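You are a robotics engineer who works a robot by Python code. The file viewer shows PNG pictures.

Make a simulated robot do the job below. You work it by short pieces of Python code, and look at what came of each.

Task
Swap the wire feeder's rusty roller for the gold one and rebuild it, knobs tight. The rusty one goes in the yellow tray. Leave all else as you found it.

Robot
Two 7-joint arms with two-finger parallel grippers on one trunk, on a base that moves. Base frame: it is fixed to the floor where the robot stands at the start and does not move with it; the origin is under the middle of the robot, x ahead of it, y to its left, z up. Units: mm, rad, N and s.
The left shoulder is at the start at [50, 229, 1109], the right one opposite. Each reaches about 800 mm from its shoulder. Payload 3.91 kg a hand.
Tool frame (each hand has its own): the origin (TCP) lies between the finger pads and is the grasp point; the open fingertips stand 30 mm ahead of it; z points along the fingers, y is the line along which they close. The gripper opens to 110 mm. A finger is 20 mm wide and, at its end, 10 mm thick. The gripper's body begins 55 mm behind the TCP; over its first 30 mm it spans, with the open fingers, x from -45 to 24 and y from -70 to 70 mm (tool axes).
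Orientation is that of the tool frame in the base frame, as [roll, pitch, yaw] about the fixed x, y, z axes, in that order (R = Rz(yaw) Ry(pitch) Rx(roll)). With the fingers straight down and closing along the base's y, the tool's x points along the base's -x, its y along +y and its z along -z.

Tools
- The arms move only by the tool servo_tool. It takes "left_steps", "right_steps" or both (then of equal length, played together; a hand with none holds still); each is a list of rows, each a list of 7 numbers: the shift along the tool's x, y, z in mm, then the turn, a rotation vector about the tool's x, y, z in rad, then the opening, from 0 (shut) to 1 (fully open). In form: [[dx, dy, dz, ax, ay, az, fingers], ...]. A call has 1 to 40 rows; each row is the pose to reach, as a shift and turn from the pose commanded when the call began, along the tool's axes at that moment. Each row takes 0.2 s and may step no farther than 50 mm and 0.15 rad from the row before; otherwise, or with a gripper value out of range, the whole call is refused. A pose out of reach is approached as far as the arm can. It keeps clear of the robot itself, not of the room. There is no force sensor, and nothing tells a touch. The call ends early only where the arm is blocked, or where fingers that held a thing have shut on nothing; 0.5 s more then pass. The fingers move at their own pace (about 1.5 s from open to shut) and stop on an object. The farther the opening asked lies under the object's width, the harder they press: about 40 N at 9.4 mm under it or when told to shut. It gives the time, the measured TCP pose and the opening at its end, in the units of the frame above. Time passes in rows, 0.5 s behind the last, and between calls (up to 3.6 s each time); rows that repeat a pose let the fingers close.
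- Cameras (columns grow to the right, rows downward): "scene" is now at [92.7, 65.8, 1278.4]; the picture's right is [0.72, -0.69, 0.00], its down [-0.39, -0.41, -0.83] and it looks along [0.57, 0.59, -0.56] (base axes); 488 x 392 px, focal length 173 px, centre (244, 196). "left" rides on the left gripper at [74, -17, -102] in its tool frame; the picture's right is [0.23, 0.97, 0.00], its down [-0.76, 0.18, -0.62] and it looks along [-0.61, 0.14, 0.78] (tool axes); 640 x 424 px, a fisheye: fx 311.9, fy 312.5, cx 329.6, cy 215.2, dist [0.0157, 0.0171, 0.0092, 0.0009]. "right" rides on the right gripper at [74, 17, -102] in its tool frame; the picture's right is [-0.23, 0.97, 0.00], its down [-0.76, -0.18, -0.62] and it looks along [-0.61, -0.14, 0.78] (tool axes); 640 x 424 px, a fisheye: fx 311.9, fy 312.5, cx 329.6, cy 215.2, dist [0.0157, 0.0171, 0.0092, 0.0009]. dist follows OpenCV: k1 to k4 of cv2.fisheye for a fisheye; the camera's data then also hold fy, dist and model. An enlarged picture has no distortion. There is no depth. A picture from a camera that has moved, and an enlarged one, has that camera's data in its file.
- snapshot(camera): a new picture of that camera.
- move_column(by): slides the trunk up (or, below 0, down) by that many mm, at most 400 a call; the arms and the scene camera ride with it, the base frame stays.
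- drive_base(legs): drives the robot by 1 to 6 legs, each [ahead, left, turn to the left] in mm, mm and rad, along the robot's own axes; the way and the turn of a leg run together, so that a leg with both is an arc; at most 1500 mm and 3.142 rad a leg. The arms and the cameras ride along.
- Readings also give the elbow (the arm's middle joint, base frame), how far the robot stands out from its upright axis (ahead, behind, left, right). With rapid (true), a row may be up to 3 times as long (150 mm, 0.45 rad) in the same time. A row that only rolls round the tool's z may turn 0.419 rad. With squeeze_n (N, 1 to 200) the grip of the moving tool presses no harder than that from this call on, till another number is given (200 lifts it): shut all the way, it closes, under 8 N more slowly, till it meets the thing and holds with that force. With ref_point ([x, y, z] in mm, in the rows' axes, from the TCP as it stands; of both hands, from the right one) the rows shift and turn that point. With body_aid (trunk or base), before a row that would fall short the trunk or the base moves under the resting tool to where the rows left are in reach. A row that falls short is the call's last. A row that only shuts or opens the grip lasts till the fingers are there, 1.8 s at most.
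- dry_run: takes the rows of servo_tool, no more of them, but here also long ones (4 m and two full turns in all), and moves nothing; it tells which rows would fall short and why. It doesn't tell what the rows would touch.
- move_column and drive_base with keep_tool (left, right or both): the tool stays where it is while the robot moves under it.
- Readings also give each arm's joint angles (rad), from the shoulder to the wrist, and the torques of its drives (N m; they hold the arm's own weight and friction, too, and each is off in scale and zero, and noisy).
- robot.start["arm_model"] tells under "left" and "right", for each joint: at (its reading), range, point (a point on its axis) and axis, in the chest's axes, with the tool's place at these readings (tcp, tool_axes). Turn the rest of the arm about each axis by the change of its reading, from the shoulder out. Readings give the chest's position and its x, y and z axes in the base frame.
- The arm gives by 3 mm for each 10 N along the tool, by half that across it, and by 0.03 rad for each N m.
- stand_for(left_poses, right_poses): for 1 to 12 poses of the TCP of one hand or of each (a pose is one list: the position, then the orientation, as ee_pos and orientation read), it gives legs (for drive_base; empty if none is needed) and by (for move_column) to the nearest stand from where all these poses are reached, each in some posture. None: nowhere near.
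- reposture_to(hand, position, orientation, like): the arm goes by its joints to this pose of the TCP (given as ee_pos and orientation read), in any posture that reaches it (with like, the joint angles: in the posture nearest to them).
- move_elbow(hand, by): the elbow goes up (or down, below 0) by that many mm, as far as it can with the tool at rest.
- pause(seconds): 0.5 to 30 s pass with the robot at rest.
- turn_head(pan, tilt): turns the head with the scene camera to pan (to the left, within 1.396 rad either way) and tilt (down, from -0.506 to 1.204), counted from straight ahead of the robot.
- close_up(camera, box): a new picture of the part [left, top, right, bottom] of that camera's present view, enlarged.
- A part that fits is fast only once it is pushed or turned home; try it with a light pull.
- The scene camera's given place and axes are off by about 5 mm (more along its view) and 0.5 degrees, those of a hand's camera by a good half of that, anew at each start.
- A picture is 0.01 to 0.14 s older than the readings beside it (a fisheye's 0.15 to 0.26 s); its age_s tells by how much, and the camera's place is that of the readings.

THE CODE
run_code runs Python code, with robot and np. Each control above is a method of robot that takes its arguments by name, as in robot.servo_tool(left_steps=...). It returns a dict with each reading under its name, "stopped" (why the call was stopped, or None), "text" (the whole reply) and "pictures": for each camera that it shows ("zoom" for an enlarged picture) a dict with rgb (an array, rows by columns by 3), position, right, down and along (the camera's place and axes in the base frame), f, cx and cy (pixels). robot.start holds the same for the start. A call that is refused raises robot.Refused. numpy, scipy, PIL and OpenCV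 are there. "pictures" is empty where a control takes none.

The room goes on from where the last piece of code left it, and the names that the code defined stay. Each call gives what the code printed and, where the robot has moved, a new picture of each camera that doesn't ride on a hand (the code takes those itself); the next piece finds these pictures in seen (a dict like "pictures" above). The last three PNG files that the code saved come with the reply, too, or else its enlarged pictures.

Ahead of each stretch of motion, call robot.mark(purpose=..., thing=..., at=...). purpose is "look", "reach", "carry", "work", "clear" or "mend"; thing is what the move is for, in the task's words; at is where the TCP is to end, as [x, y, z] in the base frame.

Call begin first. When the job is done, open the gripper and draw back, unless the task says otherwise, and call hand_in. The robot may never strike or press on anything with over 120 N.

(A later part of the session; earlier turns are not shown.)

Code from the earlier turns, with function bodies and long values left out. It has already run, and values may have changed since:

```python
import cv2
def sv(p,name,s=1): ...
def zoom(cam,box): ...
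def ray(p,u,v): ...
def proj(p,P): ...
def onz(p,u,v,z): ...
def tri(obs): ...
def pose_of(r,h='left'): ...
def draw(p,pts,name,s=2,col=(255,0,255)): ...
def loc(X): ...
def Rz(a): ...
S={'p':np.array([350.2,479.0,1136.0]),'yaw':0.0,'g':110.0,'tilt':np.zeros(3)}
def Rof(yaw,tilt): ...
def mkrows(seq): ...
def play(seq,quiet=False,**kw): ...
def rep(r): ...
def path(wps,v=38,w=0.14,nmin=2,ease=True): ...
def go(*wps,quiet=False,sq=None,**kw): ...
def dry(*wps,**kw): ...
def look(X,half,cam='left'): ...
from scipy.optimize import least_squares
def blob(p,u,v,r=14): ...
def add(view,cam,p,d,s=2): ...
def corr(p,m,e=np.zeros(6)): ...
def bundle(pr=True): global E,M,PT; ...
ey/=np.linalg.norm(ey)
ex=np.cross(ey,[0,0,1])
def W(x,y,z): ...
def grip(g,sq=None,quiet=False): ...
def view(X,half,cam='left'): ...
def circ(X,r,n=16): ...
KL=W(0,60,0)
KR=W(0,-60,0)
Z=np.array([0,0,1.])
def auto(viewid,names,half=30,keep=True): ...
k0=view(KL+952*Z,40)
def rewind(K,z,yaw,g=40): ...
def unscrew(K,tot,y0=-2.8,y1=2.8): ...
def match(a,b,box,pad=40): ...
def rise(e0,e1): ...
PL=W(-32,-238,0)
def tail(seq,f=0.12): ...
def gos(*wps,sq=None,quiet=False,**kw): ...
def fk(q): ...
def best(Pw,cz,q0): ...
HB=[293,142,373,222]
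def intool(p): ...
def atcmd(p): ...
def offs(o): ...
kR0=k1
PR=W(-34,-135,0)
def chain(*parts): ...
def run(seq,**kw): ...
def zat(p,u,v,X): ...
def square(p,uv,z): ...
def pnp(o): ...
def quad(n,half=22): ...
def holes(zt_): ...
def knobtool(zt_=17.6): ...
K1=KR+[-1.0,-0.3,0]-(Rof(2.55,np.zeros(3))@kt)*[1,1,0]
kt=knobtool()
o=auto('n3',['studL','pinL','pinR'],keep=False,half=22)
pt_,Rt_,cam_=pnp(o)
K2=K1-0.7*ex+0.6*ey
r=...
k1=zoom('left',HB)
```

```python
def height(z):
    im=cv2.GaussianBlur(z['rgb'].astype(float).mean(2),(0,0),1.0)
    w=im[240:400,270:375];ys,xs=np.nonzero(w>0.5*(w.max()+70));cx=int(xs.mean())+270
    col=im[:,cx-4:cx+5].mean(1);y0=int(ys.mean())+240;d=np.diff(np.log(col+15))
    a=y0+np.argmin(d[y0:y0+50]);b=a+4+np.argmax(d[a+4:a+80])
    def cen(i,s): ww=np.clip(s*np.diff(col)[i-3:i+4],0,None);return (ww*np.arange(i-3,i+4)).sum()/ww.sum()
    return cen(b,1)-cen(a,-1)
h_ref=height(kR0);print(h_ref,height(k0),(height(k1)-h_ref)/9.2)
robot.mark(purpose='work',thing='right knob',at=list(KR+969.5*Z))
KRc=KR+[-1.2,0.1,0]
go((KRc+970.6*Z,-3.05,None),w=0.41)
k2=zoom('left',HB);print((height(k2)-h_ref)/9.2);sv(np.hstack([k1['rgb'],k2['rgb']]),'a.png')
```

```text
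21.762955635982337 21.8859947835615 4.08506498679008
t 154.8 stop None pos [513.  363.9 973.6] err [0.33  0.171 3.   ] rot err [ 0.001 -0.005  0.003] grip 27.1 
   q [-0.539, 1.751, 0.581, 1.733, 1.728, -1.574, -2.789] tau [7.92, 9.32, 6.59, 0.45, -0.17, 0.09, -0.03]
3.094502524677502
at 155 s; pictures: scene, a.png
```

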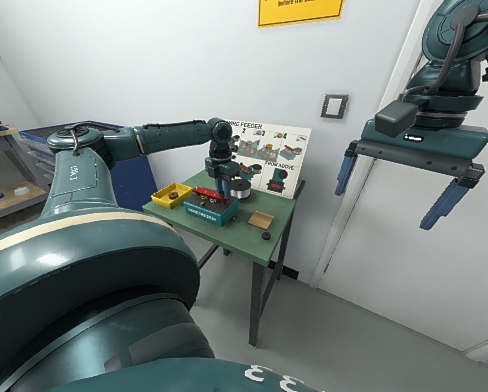

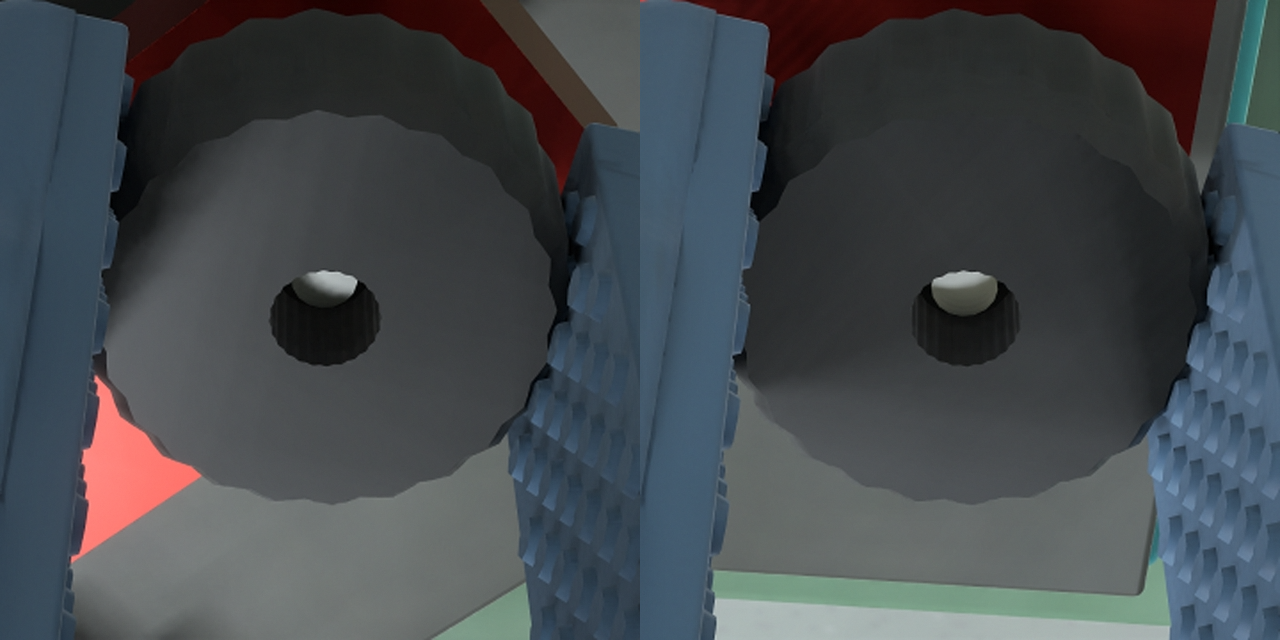

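```python
def screw(K,h,y0,y1):
    rewind(K,969.3+h,y0);grip(0,quiet=True)
    go((K+(969.0+h-(y0-y1)/2/np.pi)*Z,y1,None),w=0.41)
    k=zoom('left',HB);print('height',(height(k)-h_ref)/9.2);return h-(y0-y1)/2/np.pi,k
hR=3.11;ks=[]
for i in range(3):
    hR,k=screw(KRc,hR,2.55,-3.05);ks.append(k['rgb'][200:450,200:450])
sv(np.hstack(ks),'a.png',1.3);print(hR)
```

```text
t 158.6 stop None pos [512.9 363.7 972.5] err [ 0.23  -0.029  0.09 ] rot err [-0.001 -0.     0.001] grip 40.1 
   q [-0.405, 1.81, 0.391, 1.733, 1.784, -1.511, 2.8] tau [8.8, 11.41, 7.33, -0.06, -0.08, 0.17, 0.03]
t 162.7 stop None pos [512.  363.7 971.7] err [-0.67  -0.029  0.481] rot err [-0.003 -0.005 -0.001] grip 26.7 
   q [-0.527, 1.756, 0.56, 1.731, 1.735, -1.567, -2.798] tau [8.57, 10.56, 7.61, 0.01, -0.06, 0.27, -0.01]
height 2.2465005018657505
t 166.5 stop None pos [511.4 362.3 972.6] err [-1.27  -1.429  1.081] rot err [ 0.    -0.     0.003] grip 39.9 
   q [-0.417, 1.801, 0.412, 1.735, 1.777, -1.522, 2.803] tau [9.04, 10.52, 7.22, 0.07, -0.1, 0.03, -0.03]
t 170.7 stop None pos [511.6 363.5 970.4] err [-1.07  -0.229  0.073] rot err [ 0.002  0.    -0.007] grip 27.5 
   q [-0.527, 1.759, 0.557, 1.733, 1.733, -1.566, -2.798] tau [7.83, 10.15, 6.59, 0.32, -0.11, 0.04, -0.03]
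height 1.334900952174357
t 174.5 stop None pos [513.4 363.  970.6] err [ 0.73  -0.729 -0.027] rot err [-0.     0.     0.002] grip 40.8 
   q [-0.414, 1.812, 0.393, 1.728, 1.784, -1.508, 2.794] tau [7.99, 11.34, 7.37, -0.36, -0.06, 0.17, 0.02]
t 178.4 stop None pos [513.3 363.4 969.6] err [ 0.63  -0.329  0.164] rot err [-0.002 -0.001 -0.004] grip 27.2 
   q [-0.518, 1.761, 0.543, 1.731, 1.74, -1.56, -2.798] tau [8.48, 10.91, 7.58, 0.14, -0.22, 0.12, -0.03]
height 0.4831319378410834
0.43619695605615805
at 178 s; pictures: scene, a.png
```

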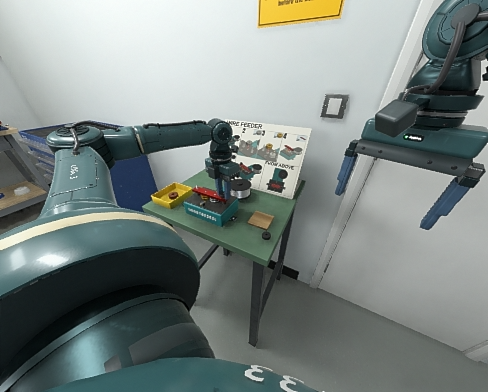

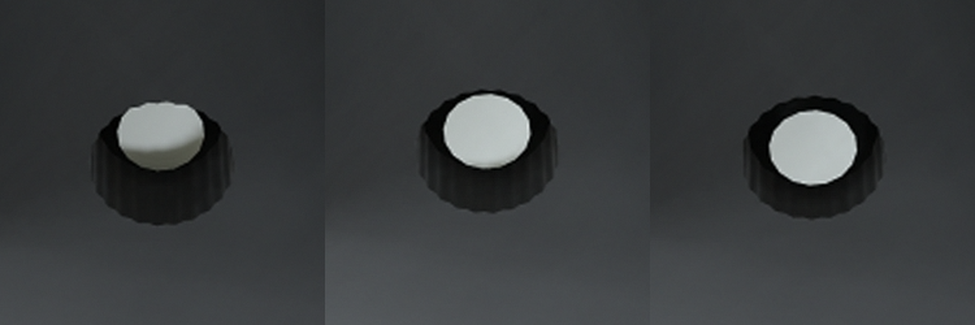

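```python
rewind(KRc,969.7,2.55);grip(0)
k1=zoom('left',HB)
r=go((KRc+969.2*Z,-0.05,None),w=0.3);k2=zoom('left',HB);print((height(k2)-h_ref)/9.2)
if abs(r['left_joint torques'][6])<0.5:
    r=go((None,-0.35,None),w=0.1)
k3=zoom('left',HB);print((height(k3)-h_ref)/9.2)
sv(np.hstack([k1['rgb'],k2['rgb'],k3['rgb']]),'a.png',0.8)
```

```text
t 182.4 stop None pos [512.1 363.  968.7] err [-0.57  -0.729 -1.   ] rot err [ 0.001  0.003 -0.001] grip 40.5 
   q [-0.436, 1.796, 0.424, 1.735, 1.768, -1.517, 2.8] tau [8.6, 10.7, 7.33, -0.04, -0.1, 0.16, 0.05]
t 182.9 stop None pos [512.1 363.2 968.6] err [-0.57  -0.529 -1.1  ] rot err [0.003 0.002 0.001] grip 27.0 
   q [-0.436, 1.796, 0.424, 1.735, 1.768, -1.517, 2.803] tau [8.88, 10.15, 7.67, 0.13, -0.03, 0.04, -0.03]
t 185.3 stop None pos [511.4 362.7 967.9] err [-1.27  -1.029 -1.3  ] rot err [-0.005  0.001 -0.004] grip 26.8 
   q [-0.482, 1.772, 0.492, 1.733, 1.751, -1.543, 0.199] tau [9.18, 11.44, 8.83, -0.24, 0.16, 0.59, -0.05]
0.035571678765080605
t 186.5 stop None pos [511.5 362.7 967.9] err [-1.17  -1.029 -1.3  ] rot err [-0.002  0.003  0.002] grip 26.8 
   q [-0.483, 1.773, 0.492, 1.733, 1.751, -1.545, -0.094] tau [10.02, 11.08, 8.8, 0.83, -0.1, 0.53, -0.16]
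-0.02105320441289826
at 186 s; pictures: scene, a.png
```

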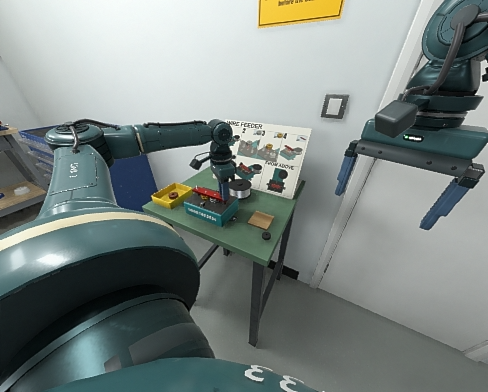

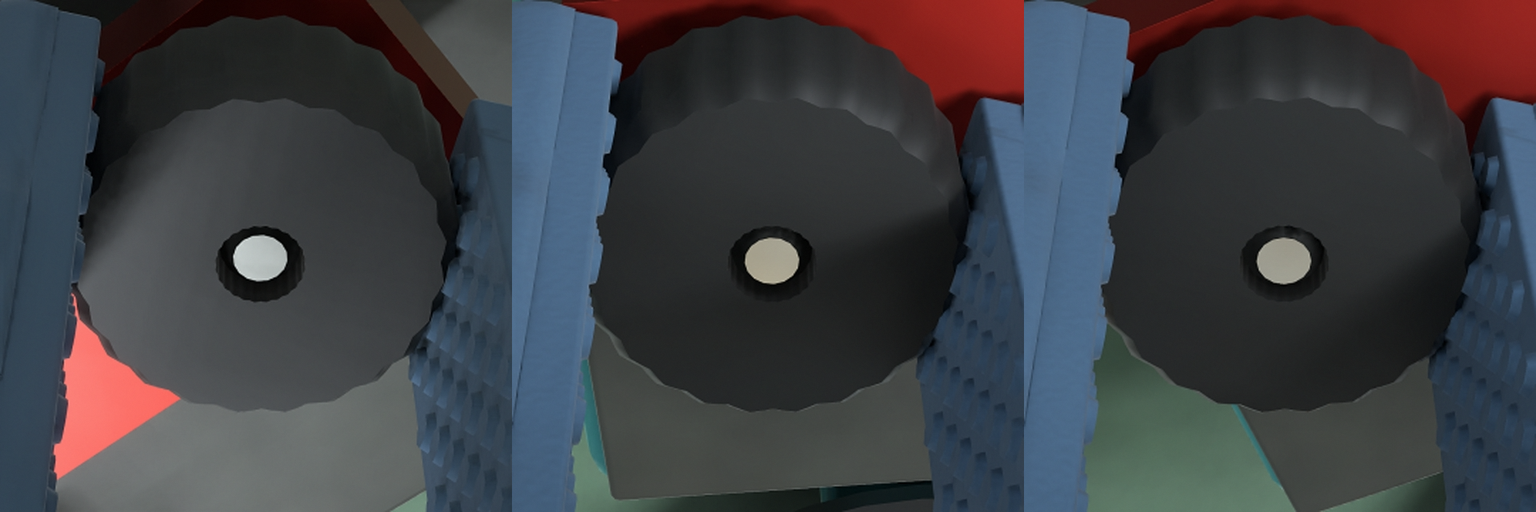

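```python
ks=[k3['rgb']]
for i in range(3):
    r=go((None,S['yaw']-0.18,None),w=0.1);ks.append(zoom('left',HB)['rgb'])
    if abs(r['left_joint torques'][6])>0.55: break
sv(np.vstack([np.hstack([k[:200,120:520] for k in ks]),np.hstack([k[250:550,120:520] for k in ks])]),'a.png')
```

```text
t 187.2 stop None pos [511.6 362.7 967.9] err [-1.07  -1.029 -1.3  ] rot err [0.002 0.006 0.008] grip 26.8 
   q [-0.487, 1.777, 0.492, 1.733, 1.751, -1.543, -0.267] tau [9.48, 11.88, 8.9, 0.41, 0.05, 0.72, -0.34]
t 187.9 stop None pos [512.1 362.9 968.4] err [-0.57  -0.829 -0.8  ] rot err [0.002 0.003 0.011] grip 26.8 
   q [-0.487, 1.777, 0.492, 1.733, 1.751, -1.541, -0.443] tau [9.33, 12.2, 9.09, 0.41, 0.01, 0.67, -0.48]
t 188.7 stop None pos [512.2 362.7 968.5] err [-0.47  -1.029 -0.7  ] rot err [0.002 0.002 0.018] grip 27.0 
   q [-0.487, 1.777, 0.492, 1.733, 1.749, -1.543, -0.618] tau [9.14, 12.02, 8.66, -0.24, -0.23, 0.05, -0.49]
at 189 s; pictures: scene, a.png
```

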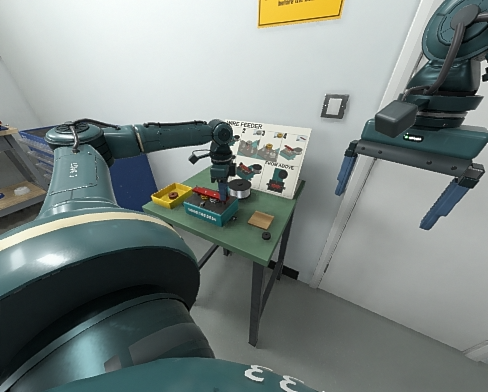

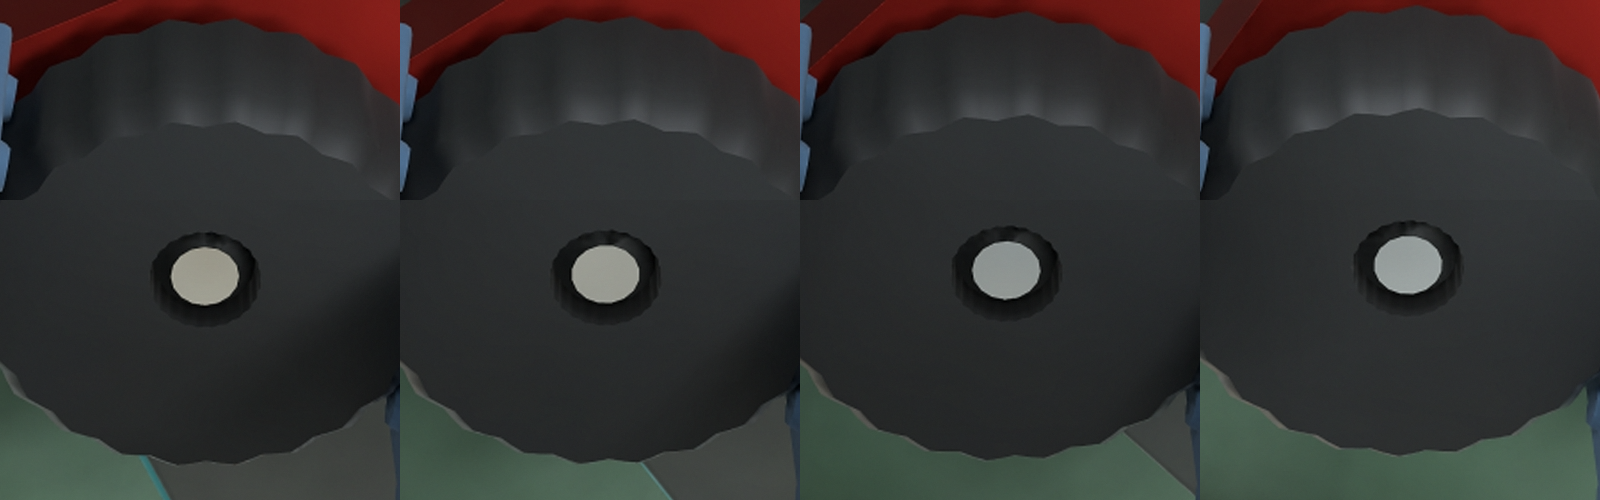

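```python
ks=[ks[-1]]
r=go((None,S['yaw']-0.18,None),w=0.1);k=zoom('left',HB);ks.append(k['rgb']);print((height(k)-h_ref)/9.2)
sv(np.vstack([np.hstack([k[:200,120:520] for k in ks]),np.hstack([k[250:550,120:520] for k in ks])]),'a.png',1.5)
```

```text
t 189.5 stop None pos [512.1 362.7 968.6] err [-0.57  -1.029 -0.6  ] rot err [0.003 0.003 0.011] grip 27.6 
   q [-0.534, 1.761, 0.555, 1.733, 1.735, -1.562, -0.798] tau [8.77, 10.33, 8.06, -0.06, -0.36, 0.32, -0.45]
-1.8158918412823544
at 190 s; pictures: scene, a.png
```

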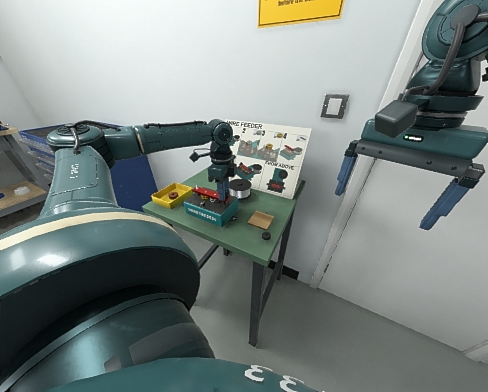

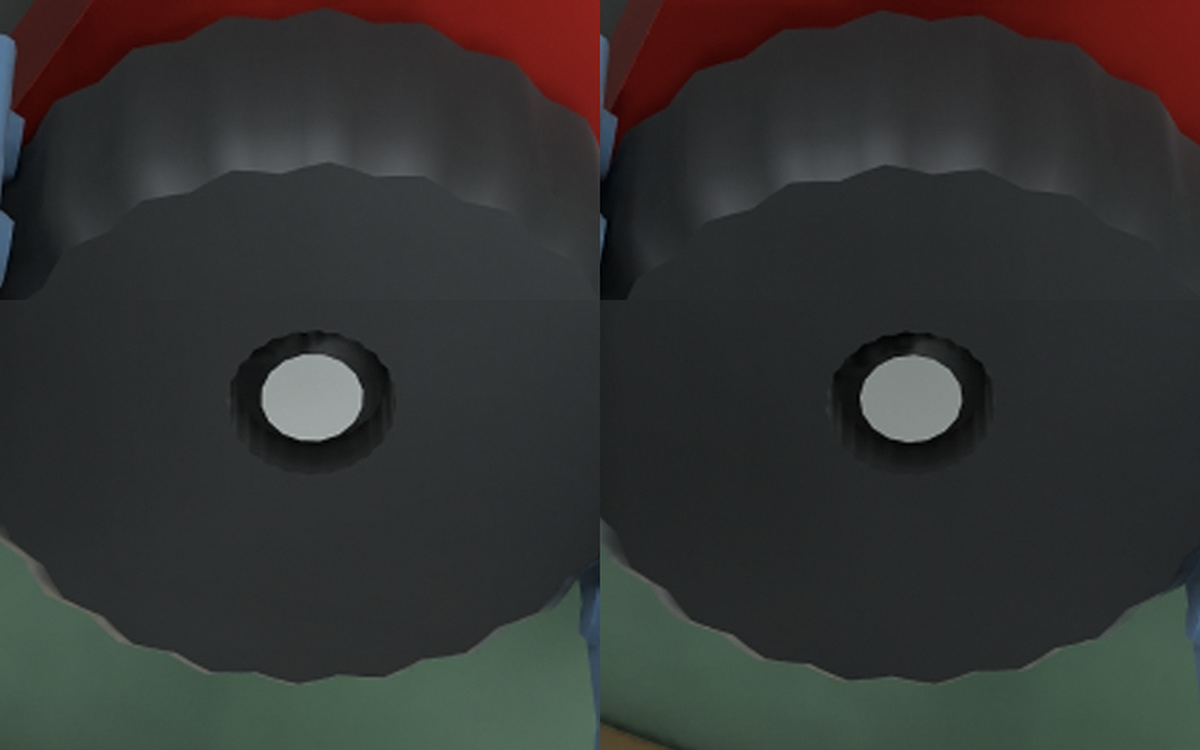

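```python
robot.mark(purpose='clear',thing='right knob',at=list(KRc+1000*Z))
grip(44,quiet=True);kRt=zoom('left',HB)
PL2=PL+[-0.4,1.0,0]
robot.mark(purpose='reach',thing='left knob',at=list(PL2+882*Z))
run(tail(chain(([(KRc+997*Z,-0.95,None),(W(-10,-115,1003),-0.4,None),(W(-27,-210,975),0.3,None),(PL2+930*Z,0.7,None),(PL2+902*Z,0.85,None)],{}),([(PL2+882.2*Z,None,None)],dict(v=9)))))
h0=zoom('left',HB);sv(np.hstack([kRt['rgb'],h0['rgb']]),'a.png');kt=knobtool()
```

```text
t 194.5 stop None pos [539.4 185.5 882.8] err [ 0.097 -0.13   0.6  ] rot err [-0.002  0.004 -0.002] grip 44.5 
   q [-0.862, 2.299, 0.503, 1.934, 1.883, -0.981, 1.59] tau [12.18, 4.7, 6.29, -0.7, -0.15, 0.16, 0.05]
knob in tool [ 1.196 -0.584  3.2  ] 0.08653675372430307
at 195 s; pictures: scene, a.png
```

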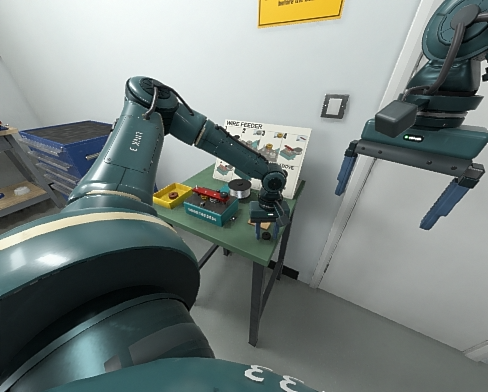

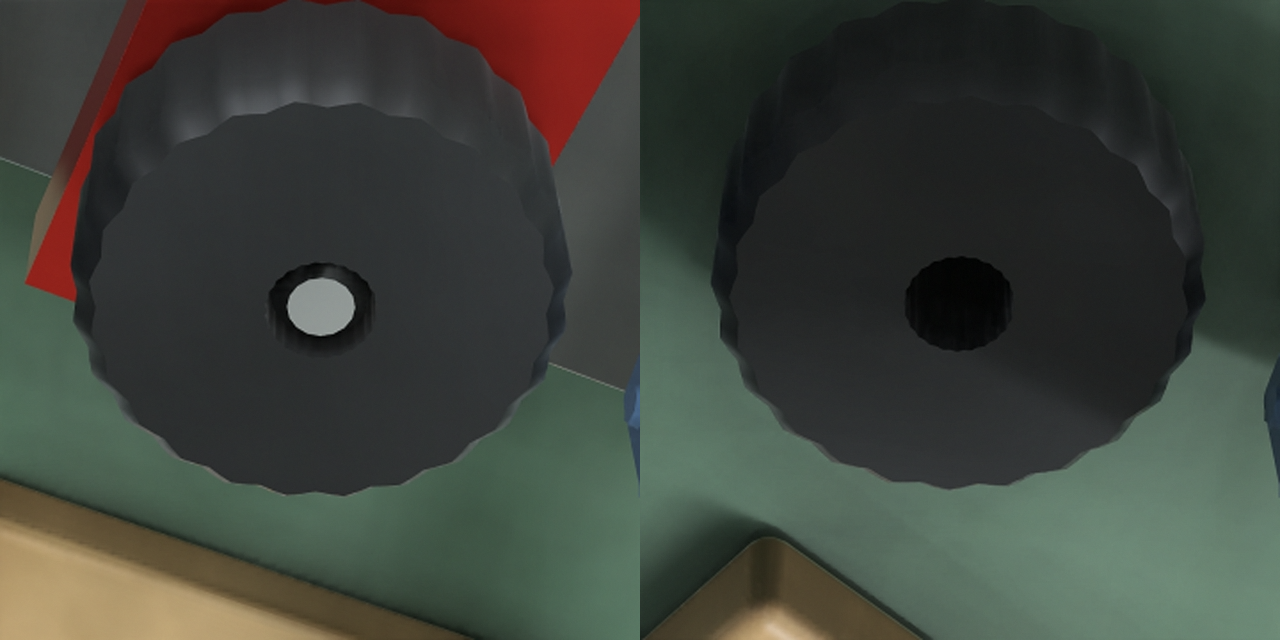

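```python
grip(0);assert 25<S['r']['left_grip_width']<30
robot.mark(purpose='carry',thing='left knob',at=list(KL+973*Z))
kt=knobtool();assert np.linalg.norm(kt[:2])<2.5
YL=2.9
K1=KL+[-1.9,-0.4,0]-(Rof(YL,np.zeros(3))@kt)*[1,1,0]
run(tail(chain(([(PL2+915*Z,0.9,None),(W(-28,-205,985),1.35,None),(W(-20,-110,1012),1.85,None),(W(-4,30,1010),2.7,None),(K1+1000*Z,YL,None)],{}),([(K1+987.5*Z,None,None)],dict(v=6)))))
kt=knobtool()
o=auto('n4',['studR','pinL','pinR'],keep=False,half=22)
draw(atcmd(robot.snapshot(camera='left')['pictures']['left']),PT.values(),'a.png');sv(view(KL+955*Z,14,'scene'),'c.png',2)
for n in ('guideF',): o[n]=quad(n)
pt_,Rt_,cam_=pnp(o);print(loc(pt_+Rt_@(kt+[0,0,15.7])))
```

```text
t 195.3 stop None pos [539.5 185.3 882.9] err [ 0.197 -0.33   0.7  ] rot err [-0.002  0.004 -0.002] grip 27.5 
   q [-0.86, 2.3, 0.503, 1.934, 1.883, -0.981, 1.59] tau [11.53, 3.94, 6.08, -0.83, -0.12, 0.1, 0.01]
knob in tool [-0.441  0.055  3.235] 0.046059349308634076
t 200.2 stop None pos [475.5 478.4 988.6] err [0.974 1.36  1.1  ] rot err [ 0.001  0.002 -0.003] grip 27.5 
   q [0.045, 1.913, -0.215, 1.482, 1.927, -1.445, 2.74] tau [7.64, 13.86, 7.02, -0.53, -0.1, 0.11, 0.05]
knob in tool [-0.488  0.054  3.238] 0.036186915038918875
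n4 studR off [1.868 0.839 0.   ] dia 7.39
n4 pinL off [1.666 0.732 0.   ] dia 6.28
n4 pinR off [1.711 0.719 0.   ] dia 7.73
guideF size [10.519 11.071]
true - cmd [ 0.491 -0.072  0.85 ] [-1.279 -1.248 -1.175] res [ 0.023  0.02   0.006  0.003 -0.022 -0.039 -0.008  0.016]
[ -1.499  59.969 955.049]
at 200 s; pictures: scene, a.png, c.png
```

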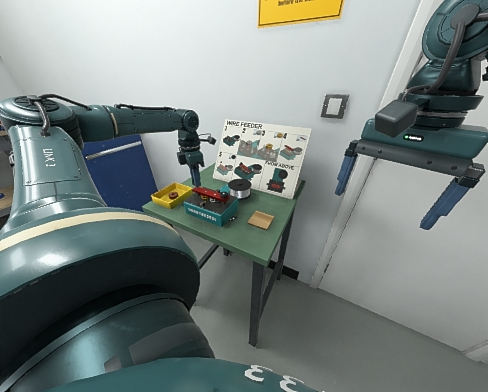

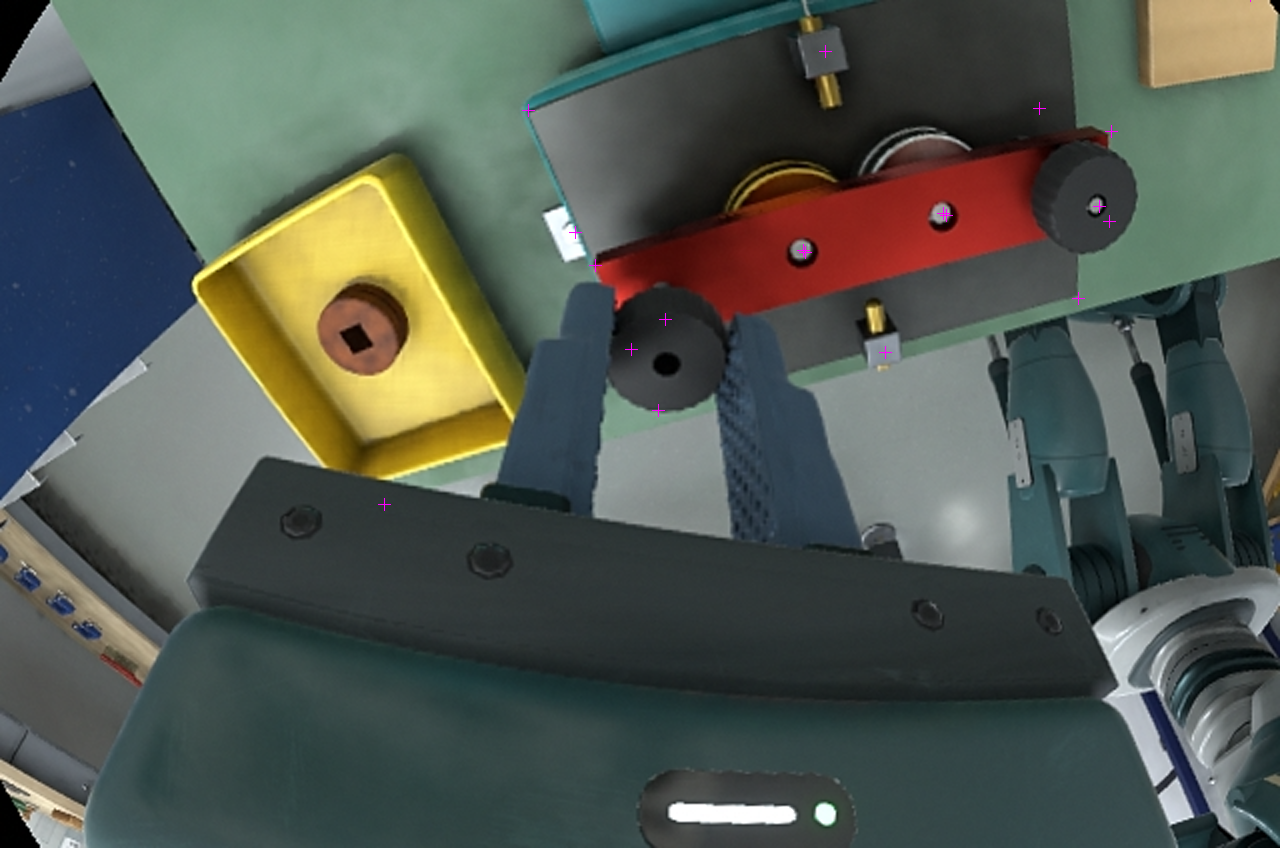

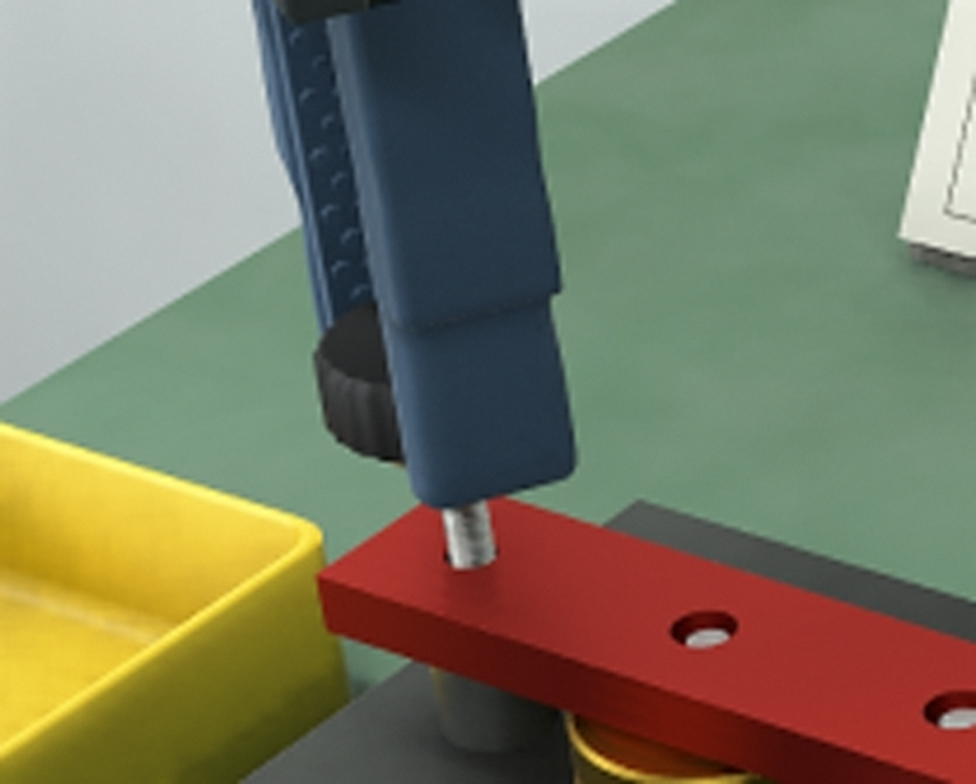

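```python
K2=K1+1.45*ex;print(K2-KL)
r=gos((K2+986*Z,None,None),(K2+978*Z,None,None),v=3)
if r['left_ee_pos'][2]<981: r=gos((K2+971.3*Z,None,None),v=4)
k1=zoom('left',HB);sv(k1,'a.png');print((height(k1)-h_ref)/9.2)
dry((None,-2.7,None),w=0.41);
```

```text
[-0.083  0.005  0.   ]
t 201.5 stop None pos [476.2 477.1 978.6] err [ 0.298 -0.397  0.6  ] rot err [ 0.001  0.002 -0.003] grip 27.5 
   q [0.03, 1.899, -0.215, 1.487, 1.915, -1.428, 2.747] tau [7.58, 13.37, 7.07, -0.76, -0.14, 0.19, 0.03]
t 202.2 stop None pos [475.  478.1 973.6] err [-0.902  0.603  2.3  ] rot err [ 0.001  0.002 -0.003] grip 27.5 
   q [0.026, 1.892, -0.218, 1.489, 1.908, -1.421, 2.747] tau [6.47, 12.28, 6.6, -0.33, 0.11, 0.5, 0.02]
3.941683303817963
every row is in reach
at 202 s; pictures: scene, a.png
```

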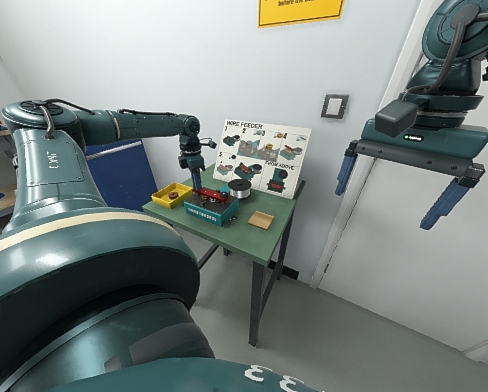

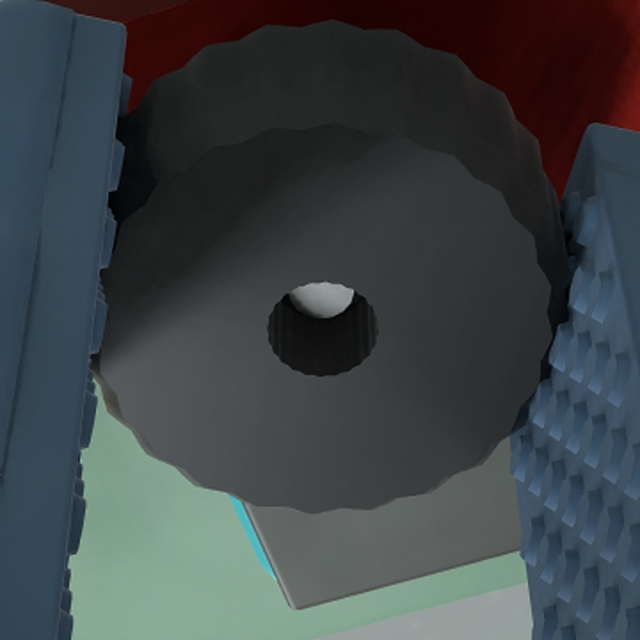

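```python
robot.mark(purpose='work',thing='left knob',at=list(KL+969.5*Z))
KLc=KL+[-0.6,0,0]
go((KLc+970.6*Z,-2.7,None),w=0.41)
k2=zoom('left',HB);hh=(height(k2)-h_ref)/9.2;print(hh)
ks=[k2['rgb'][200:450,200:450]];hL=3.11
if 2.8<hh<3.4:
    for i in range(3):
        hL,k=screw(KLc,hL,2.95,-2.65);ks.append(k['rgb'][200:450,200:450])
sv(np.hstack(ks),'a.png',1.3);print(hL)
```

```text
t 205.6 stop None pos [475.4 476.9 972.4] err [ 0.015 -0.592  1.8  ] rot err [ 0.002 -0.002 -0.002] grip 27.5 
   q [0.318, 1.658, -0.244, 1.492, 1.648, -1.648, -2.803] tau [7.02, 12.02, 6.78, 1.34, 0.3, 0.52, -0.03]
3.133032217468429
t 209.8 stop None pos [475.5 476.4 972.5] err [ 0.115 -1.092  0.09 ] rot err [-0.001 -0.001 -0.002] grip 40.4 
   q [0.042, 1.881, -0.223, 1.489, 1.901, -1.426, 2.8] tau [7.38, 13.66, 7.09, -0.7, -0.1, 0.15, 0.07]
t 213.7 stop None pos [475.8 477.5 971.8] err [0.415 0.008 0.581] rot err [ 0.003 -0.002 -0.002] grip 27.3 
   q [0.305, 1.665, -0.236, 1.494, 1.653, -1.646, -2.751] tau [6.68, 12.58, 8.34, 1.44, 0.34, -0.03, -0.03]
height 2.213485069914179
t 217.5 stop None pos [475.8 476.5 970.4] err [ 0.415 -0.992 -1.119] rot err [0.001 0.004 0.005] grip 39.9 
   q [0.054, 1.855, -0.209, 1.489, 1.869, -1.45, 2.813] tau [7.42, 14.09, 7.09, -0.37, -0.13, 0.17, -0.04]
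t 221.7 stop None pos [476.2 477.6 970.8] err [0.815 0.108 0.473] rot err [ 0.004  0.003 -0.003] grip 26.8 
   q [0.297, 1.648, -0.211, 1.489, 1.634, -1.665, -2.754] tau [6.93, 12.96, 8.25, 1.04, -0.07, 0.48, 0.07]
height 1.3970986441231048
t 225.6 stop None pos [475.3 476.4 971.9] err [-0.085 -1.092  1.273] rot err [ 0.001 -0.     0.004] grip 39.9 
   q [0.073, 1.848, -0.22, 1.494, 1.861, -1.456, 2.817] tau [7.4, 14.59, 7.26, -0.5, -0.01, 0.22, 0.04]
t 229.8 stop None pos [475.6 477.2 971. ] err [ 0.215 -0.292  1.564] rot err [ 0.001 -0.001 -0.003] grip 27.5 
   q [0.311, 1.663, -0.246, 1.494, 1.653, -1.641, -2.754] tau [6.77, 11.48, 7.61, 1.37, 0.28, 0.41, -0.03]
height 0.407293496246744
0.43619695605615805
at 230 s; pictures: scene, a.png
```

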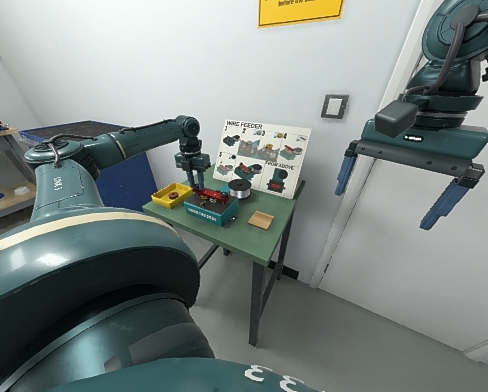

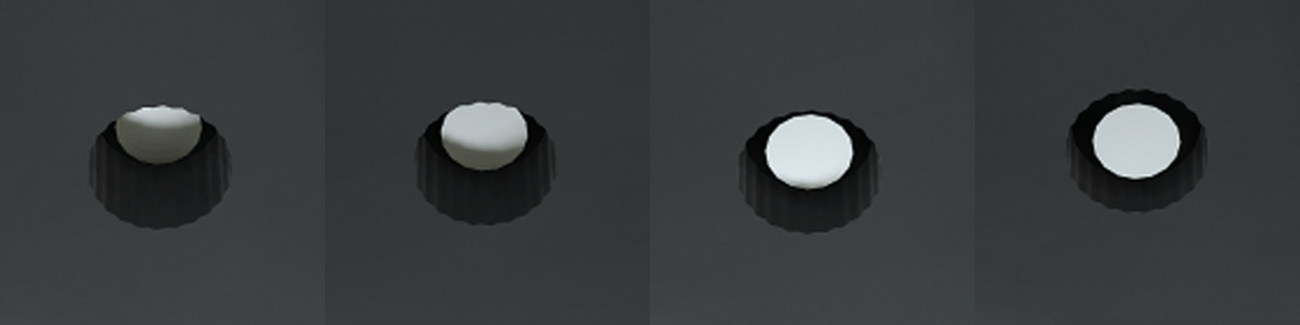

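```python
rewind(KLc,969.6,1.5);grip(0)
k1=zoom('left',HB)
r=play(chain(([(KLc+969.2*Z,-1.1,None)],dict(w=0.3)),([(None,-2.1,None)],dict(w=0.1,ease=False))))
k3=zoom('left',HB);print((height(k3)-h_ref)/9.2)
sv(np.hstack([k1['rgb'],k3['rgb']]),'a.png')
```

```text
t 233.1 stop None pos [474.8 476.4 970.1] err [-0.585 -1.092  0.5  ] rot err [-0.002 -0.001  0.008] grip 40.4 
   q [0.141, 1.766, -0.197, 1.492, 1.77, -1.534, 1.389] tau [7.5, 13.52, 7.2, -0.18, -0.02, 0.18, 0.02]
t 233.6 stop None pos [475.  476.2 970. ] err [-0.385 -1.292  0.4  ] rot err [-0.002  0.002 -0.001] grip 27.8 
   q [0.141, 1.766, -0.197, 1.492, 1.77, -1.538, 1.381] tau [7.74, 14.16, 7.7, 0.21, 0.01, 0.7, 0.01]
t 238.0 stop None pos [474.  477.2 969.5] err [-1.385 -0.292  0.3  ] rot err [-0.001  0.002  0.015] grip 27.1 
   q [0.291, 1.658, -0.227, 1.491, 1.649, -1.648, -2.189] tau [8.03, 13.34, 8.29, 1.34, 0.09, 1.15, -0.54]
0.0051645327135744264
at 238 s; pictures: scene, a.png
```

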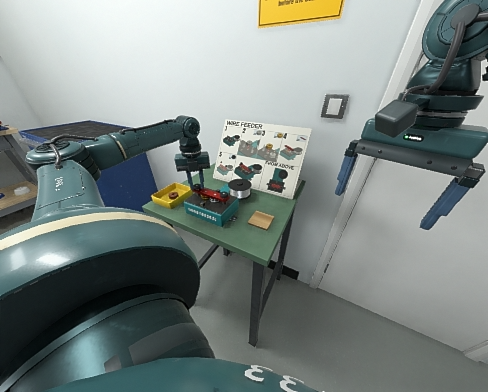

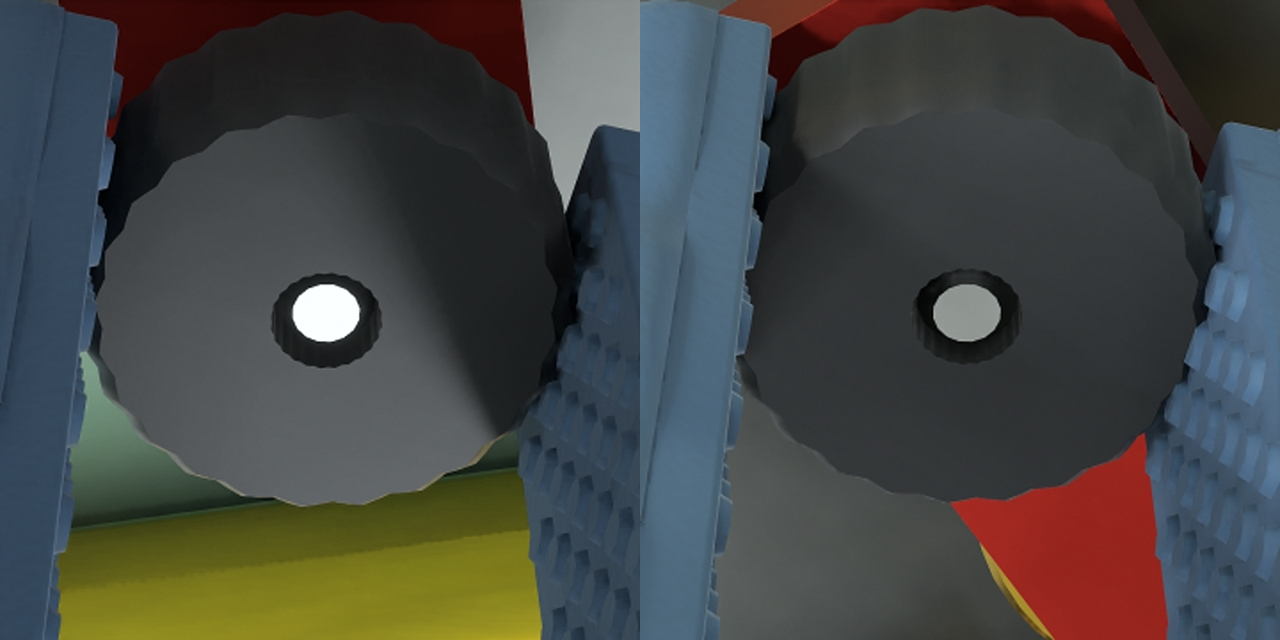

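```python
END=np.array([420.,485,1100])
robot.mark(purpose='clear',thing='left knob',at=list(END))
grip(44,quiet=True)
run(tail(path([(KLc+1010*Z,None,60),(END,-1.6,110)])))
sv(view(W(0,0,925),24,'scene'),'a.png',2);sv(view(W(0,0,870),80,'scene'),'b.png',2)
s=corr(robot.snapshot(camera='left')['pictures']['left'],M['left']);draw(s,[PT[n] for n in ('studL','studR','plateFL','plateBL','plateFR','barFL','barBL')],'c.png');
```

```text
t 241.1 stop None pos [ 417.9  483.8 1100.1] err [-2.1 -1.2  0.1] rot err [ 0.001  0.002 -0.003] grip 109.2 
   q [0.44, 1.965, -0.283, 1.47, 1.913, -1.785, -1.81] tau [5.08, 12.05, 6.66, -0.98, -0.05, 0.18, -0.03]
at 241 s; pictures: scene, a.png, b.png, c.png
```

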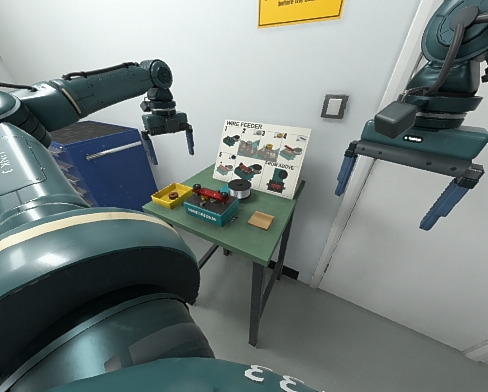

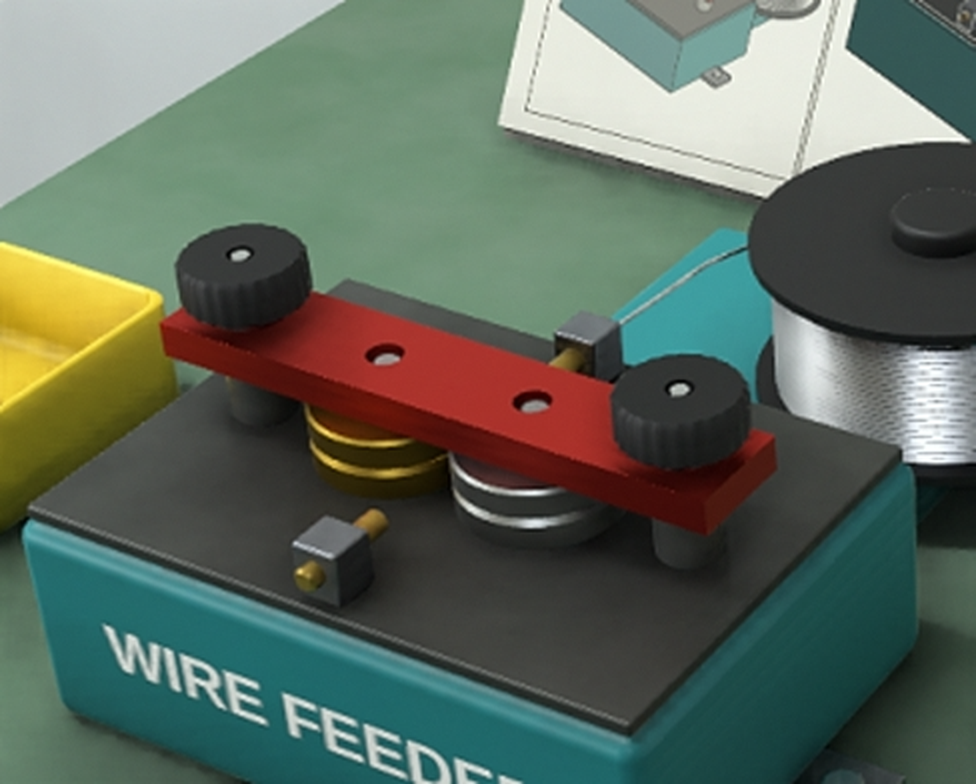

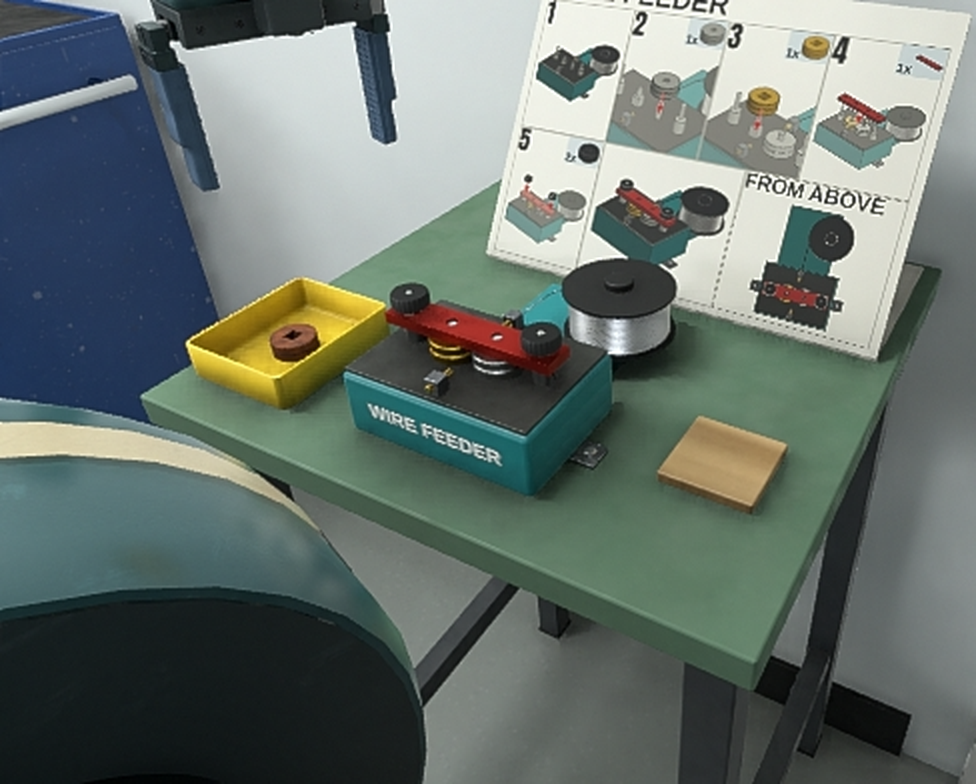

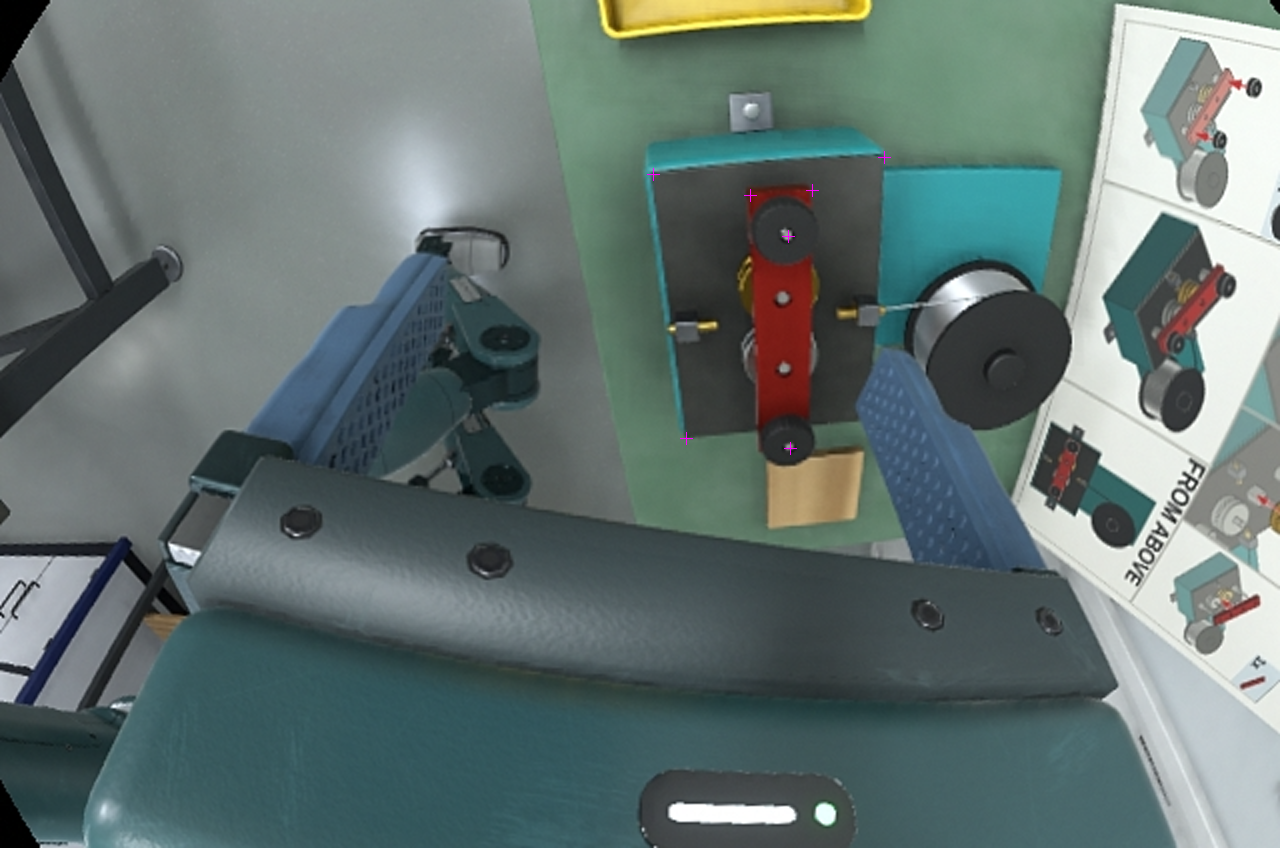

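Request:
hand_in()

```text
Handed in.
```

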